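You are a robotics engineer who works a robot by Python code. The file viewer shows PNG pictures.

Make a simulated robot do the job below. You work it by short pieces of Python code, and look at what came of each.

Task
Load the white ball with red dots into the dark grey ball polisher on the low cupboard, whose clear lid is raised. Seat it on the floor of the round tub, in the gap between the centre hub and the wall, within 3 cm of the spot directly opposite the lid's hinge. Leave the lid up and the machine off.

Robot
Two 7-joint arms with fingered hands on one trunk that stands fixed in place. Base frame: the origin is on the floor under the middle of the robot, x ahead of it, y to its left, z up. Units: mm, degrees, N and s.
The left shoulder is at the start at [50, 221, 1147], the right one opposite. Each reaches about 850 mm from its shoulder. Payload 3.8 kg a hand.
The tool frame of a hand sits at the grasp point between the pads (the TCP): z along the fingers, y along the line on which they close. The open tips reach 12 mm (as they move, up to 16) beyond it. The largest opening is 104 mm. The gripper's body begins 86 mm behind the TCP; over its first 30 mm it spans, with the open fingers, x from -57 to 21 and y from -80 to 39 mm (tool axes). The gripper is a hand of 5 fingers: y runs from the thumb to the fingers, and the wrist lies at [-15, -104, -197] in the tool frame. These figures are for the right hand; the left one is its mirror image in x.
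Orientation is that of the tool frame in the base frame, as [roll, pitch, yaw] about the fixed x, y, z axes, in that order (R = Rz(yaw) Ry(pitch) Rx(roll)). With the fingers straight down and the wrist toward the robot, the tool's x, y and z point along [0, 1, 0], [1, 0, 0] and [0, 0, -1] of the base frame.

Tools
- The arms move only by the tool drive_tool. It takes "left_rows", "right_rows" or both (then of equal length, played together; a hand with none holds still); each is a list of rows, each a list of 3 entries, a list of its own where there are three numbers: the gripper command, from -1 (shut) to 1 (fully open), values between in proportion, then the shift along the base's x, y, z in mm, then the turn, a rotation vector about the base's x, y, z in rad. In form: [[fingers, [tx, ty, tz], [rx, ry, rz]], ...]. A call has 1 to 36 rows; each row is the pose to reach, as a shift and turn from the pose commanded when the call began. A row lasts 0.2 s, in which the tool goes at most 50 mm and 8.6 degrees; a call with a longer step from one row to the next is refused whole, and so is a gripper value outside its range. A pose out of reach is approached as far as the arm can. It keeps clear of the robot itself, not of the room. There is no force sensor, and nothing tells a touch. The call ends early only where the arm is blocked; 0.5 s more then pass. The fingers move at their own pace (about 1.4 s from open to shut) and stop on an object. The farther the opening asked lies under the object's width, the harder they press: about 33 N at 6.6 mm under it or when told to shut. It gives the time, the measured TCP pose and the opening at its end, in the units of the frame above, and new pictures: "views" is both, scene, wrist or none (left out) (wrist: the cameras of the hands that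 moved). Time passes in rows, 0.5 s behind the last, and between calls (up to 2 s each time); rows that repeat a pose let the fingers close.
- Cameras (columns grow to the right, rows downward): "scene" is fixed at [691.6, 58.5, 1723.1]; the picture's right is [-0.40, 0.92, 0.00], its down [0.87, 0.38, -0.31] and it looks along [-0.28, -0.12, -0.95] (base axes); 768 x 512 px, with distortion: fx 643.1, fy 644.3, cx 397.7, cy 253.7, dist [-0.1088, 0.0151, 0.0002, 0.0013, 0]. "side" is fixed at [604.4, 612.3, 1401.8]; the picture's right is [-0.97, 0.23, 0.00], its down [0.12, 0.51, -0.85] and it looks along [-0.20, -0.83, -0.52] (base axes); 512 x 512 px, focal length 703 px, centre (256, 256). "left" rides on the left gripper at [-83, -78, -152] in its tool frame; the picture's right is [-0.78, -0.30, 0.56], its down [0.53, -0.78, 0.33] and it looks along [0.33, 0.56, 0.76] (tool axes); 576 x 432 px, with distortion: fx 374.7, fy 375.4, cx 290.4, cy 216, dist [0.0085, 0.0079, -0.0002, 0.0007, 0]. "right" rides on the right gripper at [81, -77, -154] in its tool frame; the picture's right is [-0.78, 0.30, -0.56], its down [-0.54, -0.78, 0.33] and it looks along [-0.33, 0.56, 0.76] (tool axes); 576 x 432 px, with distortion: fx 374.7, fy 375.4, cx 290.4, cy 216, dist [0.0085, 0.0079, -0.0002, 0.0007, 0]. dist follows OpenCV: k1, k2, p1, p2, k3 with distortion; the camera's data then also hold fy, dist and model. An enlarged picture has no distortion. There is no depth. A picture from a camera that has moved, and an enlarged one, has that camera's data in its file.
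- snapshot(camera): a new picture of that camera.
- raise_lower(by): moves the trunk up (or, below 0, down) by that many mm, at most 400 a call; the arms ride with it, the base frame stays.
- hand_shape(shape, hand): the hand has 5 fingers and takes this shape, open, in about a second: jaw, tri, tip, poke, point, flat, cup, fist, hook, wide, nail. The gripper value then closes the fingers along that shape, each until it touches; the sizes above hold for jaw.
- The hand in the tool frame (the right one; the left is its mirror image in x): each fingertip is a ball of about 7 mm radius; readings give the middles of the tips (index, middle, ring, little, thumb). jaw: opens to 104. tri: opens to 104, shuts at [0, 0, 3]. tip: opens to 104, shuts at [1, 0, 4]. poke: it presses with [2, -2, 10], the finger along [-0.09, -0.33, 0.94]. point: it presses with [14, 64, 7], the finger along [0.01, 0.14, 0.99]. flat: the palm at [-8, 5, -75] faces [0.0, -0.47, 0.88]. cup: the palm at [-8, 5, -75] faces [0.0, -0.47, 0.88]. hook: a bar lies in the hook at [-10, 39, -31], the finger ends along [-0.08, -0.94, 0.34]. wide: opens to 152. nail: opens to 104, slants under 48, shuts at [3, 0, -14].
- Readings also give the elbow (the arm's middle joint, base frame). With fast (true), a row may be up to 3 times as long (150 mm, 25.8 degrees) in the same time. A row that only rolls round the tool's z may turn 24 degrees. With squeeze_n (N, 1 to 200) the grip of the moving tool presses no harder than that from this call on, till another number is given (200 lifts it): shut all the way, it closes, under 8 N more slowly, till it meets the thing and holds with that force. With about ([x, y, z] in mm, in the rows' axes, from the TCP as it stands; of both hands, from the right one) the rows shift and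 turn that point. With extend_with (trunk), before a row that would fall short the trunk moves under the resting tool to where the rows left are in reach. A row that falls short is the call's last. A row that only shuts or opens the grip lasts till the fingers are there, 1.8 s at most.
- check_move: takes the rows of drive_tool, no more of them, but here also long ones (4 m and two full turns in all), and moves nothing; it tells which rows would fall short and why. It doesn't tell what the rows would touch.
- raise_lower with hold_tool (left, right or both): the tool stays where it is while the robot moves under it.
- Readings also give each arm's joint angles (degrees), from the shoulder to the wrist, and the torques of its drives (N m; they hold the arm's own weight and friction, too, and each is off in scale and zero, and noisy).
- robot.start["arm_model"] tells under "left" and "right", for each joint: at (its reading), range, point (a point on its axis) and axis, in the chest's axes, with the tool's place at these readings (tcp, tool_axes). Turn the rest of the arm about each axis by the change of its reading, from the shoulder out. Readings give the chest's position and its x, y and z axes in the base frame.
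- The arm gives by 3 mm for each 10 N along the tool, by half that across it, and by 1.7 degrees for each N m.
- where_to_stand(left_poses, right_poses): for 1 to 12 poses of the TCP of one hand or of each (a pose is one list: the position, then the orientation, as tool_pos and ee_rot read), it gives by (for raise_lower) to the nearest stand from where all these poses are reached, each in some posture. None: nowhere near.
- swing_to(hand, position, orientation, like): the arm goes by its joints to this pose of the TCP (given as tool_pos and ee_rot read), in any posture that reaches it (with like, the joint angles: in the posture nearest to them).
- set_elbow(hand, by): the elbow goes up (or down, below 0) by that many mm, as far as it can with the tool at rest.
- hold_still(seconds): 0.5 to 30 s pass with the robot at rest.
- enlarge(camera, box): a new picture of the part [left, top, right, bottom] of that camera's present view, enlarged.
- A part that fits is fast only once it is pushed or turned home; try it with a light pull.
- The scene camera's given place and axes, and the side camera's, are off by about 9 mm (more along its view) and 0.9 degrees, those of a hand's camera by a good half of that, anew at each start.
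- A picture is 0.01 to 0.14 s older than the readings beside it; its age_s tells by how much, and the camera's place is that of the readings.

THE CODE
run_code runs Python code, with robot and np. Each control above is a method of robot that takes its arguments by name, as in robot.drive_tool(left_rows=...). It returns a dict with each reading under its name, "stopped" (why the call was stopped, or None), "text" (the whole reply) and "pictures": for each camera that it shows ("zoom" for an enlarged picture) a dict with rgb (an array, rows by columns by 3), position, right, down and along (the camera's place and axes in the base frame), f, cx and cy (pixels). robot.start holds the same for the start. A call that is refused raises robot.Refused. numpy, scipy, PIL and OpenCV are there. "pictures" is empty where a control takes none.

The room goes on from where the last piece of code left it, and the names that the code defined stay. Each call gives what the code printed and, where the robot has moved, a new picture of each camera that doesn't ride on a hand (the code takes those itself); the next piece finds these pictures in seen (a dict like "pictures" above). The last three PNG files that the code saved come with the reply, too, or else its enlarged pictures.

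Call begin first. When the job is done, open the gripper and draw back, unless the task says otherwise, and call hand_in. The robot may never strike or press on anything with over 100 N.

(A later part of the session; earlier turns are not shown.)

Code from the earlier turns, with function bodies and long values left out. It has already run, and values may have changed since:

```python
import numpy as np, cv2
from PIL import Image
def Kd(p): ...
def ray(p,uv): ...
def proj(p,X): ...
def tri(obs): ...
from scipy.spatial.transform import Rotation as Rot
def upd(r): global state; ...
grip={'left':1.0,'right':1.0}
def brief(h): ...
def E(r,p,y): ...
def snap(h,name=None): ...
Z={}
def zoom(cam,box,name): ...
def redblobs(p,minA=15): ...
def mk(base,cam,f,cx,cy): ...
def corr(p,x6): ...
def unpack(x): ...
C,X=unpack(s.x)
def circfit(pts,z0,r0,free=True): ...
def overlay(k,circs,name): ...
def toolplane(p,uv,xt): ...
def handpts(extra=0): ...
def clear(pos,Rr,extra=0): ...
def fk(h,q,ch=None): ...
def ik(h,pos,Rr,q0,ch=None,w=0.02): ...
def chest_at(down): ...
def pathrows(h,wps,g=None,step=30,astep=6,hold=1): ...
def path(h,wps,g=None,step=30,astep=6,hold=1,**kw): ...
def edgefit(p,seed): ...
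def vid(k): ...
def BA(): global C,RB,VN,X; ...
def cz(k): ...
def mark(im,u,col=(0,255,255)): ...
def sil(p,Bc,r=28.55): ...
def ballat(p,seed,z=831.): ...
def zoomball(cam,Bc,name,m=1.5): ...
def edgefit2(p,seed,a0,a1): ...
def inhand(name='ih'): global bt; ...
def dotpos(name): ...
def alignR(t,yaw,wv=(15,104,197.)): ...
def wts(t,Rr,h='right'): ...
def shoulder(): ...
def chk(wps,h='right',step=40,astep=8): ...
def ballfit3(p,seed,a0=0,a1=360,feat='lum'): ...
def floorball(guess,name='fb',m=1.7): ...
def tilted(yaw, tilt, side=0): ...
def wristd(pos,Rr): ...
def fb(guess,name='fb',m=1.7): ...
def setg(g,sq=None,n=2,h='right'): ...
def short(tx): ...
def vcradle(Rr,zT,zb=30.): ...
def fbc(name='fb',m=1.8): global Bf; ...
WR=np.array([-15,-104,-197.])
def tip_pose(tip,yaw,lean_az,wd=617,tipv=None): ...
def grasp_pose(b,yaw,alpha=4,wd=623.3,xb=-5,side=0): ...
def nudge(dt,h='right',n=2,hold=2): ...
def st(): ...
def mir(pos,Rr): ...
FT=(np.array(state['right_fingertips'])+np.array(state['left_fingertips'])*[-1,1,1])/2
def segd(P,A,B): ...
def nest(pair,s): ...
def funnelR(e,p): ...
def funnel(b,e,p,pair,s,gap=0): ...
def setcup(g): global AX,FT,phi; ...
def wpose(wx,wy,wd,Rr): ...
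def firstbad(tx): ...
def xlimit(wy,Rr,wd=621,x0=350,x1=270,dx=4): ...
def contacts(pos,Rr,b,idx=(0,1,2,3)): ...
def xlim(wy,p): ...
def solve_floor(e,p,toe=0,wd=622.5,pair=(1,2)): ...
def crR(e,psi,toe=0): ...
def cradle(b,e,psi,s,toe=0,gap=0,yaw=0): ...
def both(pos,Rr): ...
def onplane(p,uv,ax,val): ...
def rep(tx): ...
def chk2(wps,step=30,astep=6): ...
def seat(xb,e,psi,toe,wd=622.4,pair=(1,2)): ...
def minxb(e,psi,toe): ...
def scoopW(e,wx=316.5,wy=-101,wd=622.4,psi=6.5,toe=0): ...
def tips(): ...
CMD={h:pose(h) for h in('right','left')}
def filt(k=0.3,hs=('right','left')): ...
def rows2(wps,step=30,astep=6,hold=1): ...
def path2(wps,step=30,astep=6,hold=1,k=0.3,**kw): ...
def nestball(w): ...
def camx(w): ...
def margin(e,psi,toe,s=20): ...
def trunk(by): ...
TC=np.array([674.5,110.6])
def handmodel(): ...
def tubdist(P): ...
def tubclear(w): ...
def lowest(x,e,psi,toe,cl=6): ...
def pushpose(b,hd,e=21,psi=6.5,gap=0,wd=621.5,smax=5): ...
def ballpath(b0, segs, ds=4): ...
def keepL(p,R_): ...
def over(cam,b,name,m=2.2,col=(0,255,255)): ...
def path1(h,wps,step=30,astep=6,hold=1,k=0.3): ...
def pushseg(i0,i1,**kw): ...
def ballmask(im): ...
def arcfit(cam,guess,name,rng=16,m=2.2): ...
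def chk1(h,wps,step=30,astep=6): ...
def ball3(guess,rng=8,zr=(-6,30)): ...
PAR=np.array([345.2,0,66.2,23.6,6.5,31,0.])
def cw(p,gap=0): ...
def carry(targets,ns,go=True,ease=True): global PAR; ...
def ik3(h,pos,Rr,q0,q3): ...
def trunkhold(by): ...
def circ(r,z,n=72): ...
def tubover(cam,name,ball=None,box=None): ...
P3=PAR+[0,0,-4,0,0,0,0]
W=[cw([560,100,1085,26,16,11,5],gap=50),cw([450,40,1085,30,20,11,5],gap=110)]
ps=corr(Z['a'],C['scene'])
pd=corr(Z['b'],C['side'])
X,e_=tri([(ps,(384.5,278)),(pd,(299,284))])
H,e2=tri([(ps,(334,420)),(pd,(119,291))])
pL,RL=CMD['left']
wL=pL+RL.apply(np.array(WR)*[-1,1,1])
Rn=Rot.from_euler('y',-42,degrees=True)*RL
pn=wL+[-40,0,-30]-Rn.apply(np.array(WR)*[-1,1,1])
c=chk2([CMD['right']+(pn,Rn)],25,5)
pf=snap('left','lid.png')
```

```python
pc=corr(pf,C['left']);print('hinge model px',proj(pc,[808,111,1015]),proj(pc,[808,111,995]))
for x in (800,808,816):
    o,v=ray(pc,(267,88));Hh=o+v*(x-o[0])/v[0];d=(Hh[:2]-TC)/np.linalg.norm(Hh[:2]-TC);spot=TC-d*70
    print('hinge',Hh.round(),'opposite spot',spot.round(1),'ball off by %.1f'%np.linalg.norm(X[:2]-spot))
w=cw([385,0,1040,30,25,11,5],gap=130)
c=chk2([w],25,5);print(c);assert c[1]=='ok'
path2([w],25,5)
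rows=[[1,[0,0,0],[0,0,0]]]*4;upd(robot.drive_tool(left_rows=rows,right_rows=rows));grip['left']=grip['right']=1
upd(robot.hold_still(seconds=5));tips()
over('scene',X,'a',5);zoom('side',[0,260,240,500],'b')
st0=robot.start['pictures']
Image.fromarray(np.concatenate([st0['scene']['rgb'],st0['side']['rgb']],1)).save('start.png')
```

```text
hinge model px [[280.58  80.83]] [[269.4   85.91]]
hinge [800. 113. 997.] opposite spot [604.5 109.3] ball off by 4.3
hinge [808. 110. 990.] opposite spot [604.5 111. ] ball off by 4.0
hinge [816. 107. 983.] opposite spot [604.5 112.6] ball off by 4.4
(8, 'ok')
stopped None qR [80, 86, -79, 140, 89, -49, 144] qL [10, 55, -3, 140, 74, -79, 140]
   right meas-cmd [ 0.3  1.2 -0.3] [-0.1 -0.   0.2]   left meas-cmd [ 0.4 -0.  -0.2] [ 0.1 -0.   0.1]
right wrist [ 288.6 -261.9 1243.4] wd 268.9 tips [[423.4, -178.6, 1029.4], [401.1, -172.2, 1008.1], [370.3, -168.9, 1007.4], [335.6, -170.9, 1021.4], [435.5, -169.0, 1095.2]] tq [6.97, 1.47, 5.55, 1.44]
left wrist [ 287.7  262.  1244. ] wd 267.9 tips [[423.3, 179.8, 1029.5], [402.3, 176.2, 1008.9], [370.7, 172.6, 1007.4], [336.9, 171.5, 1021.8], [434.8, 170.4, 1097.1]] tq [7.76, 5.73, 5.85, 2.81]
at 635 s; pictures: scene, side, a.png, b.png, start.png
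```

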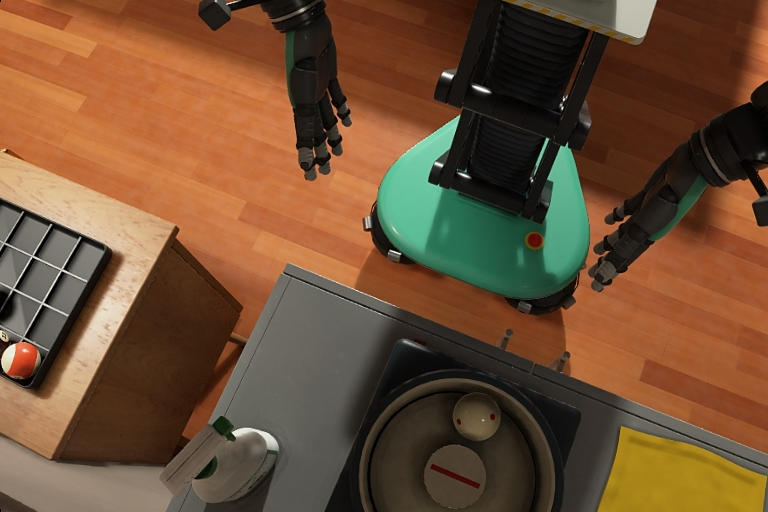

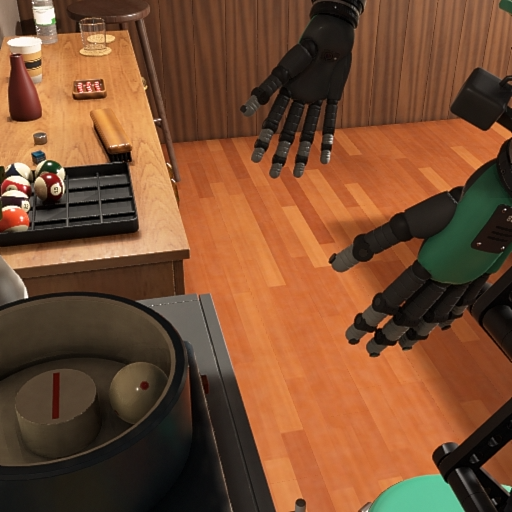

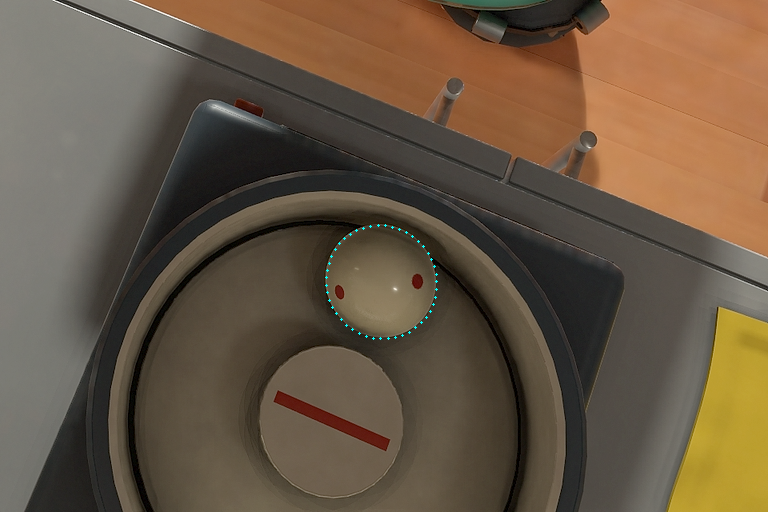

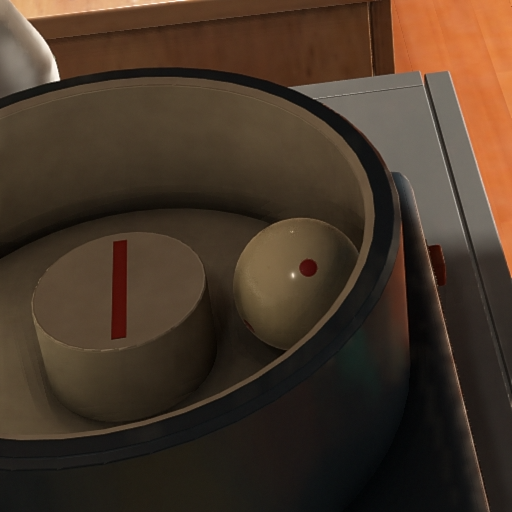

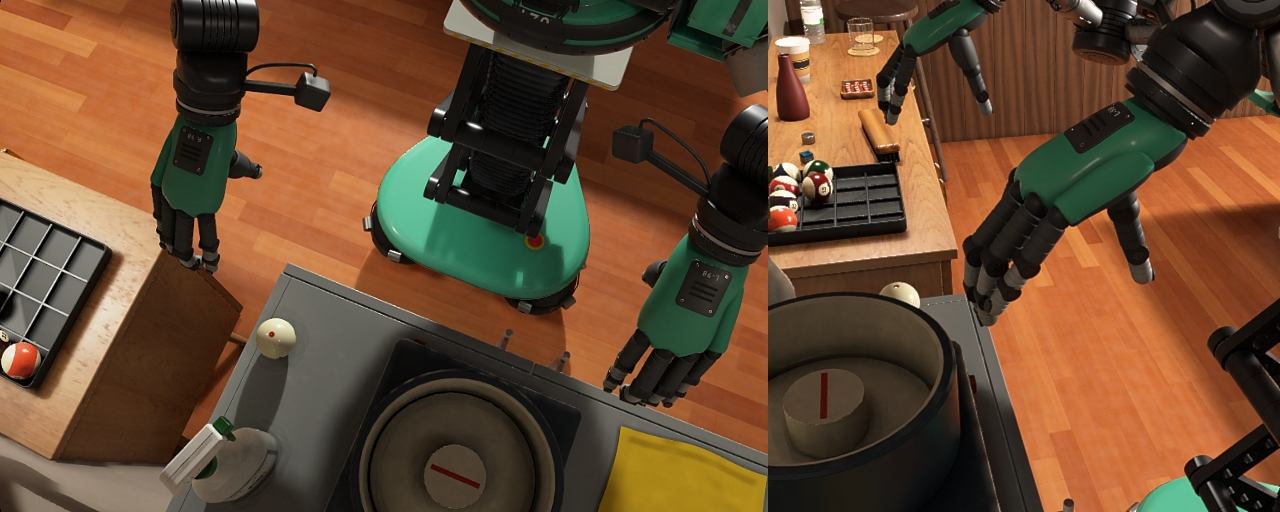

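Request:
hand_in()

```text
Handed in.
```

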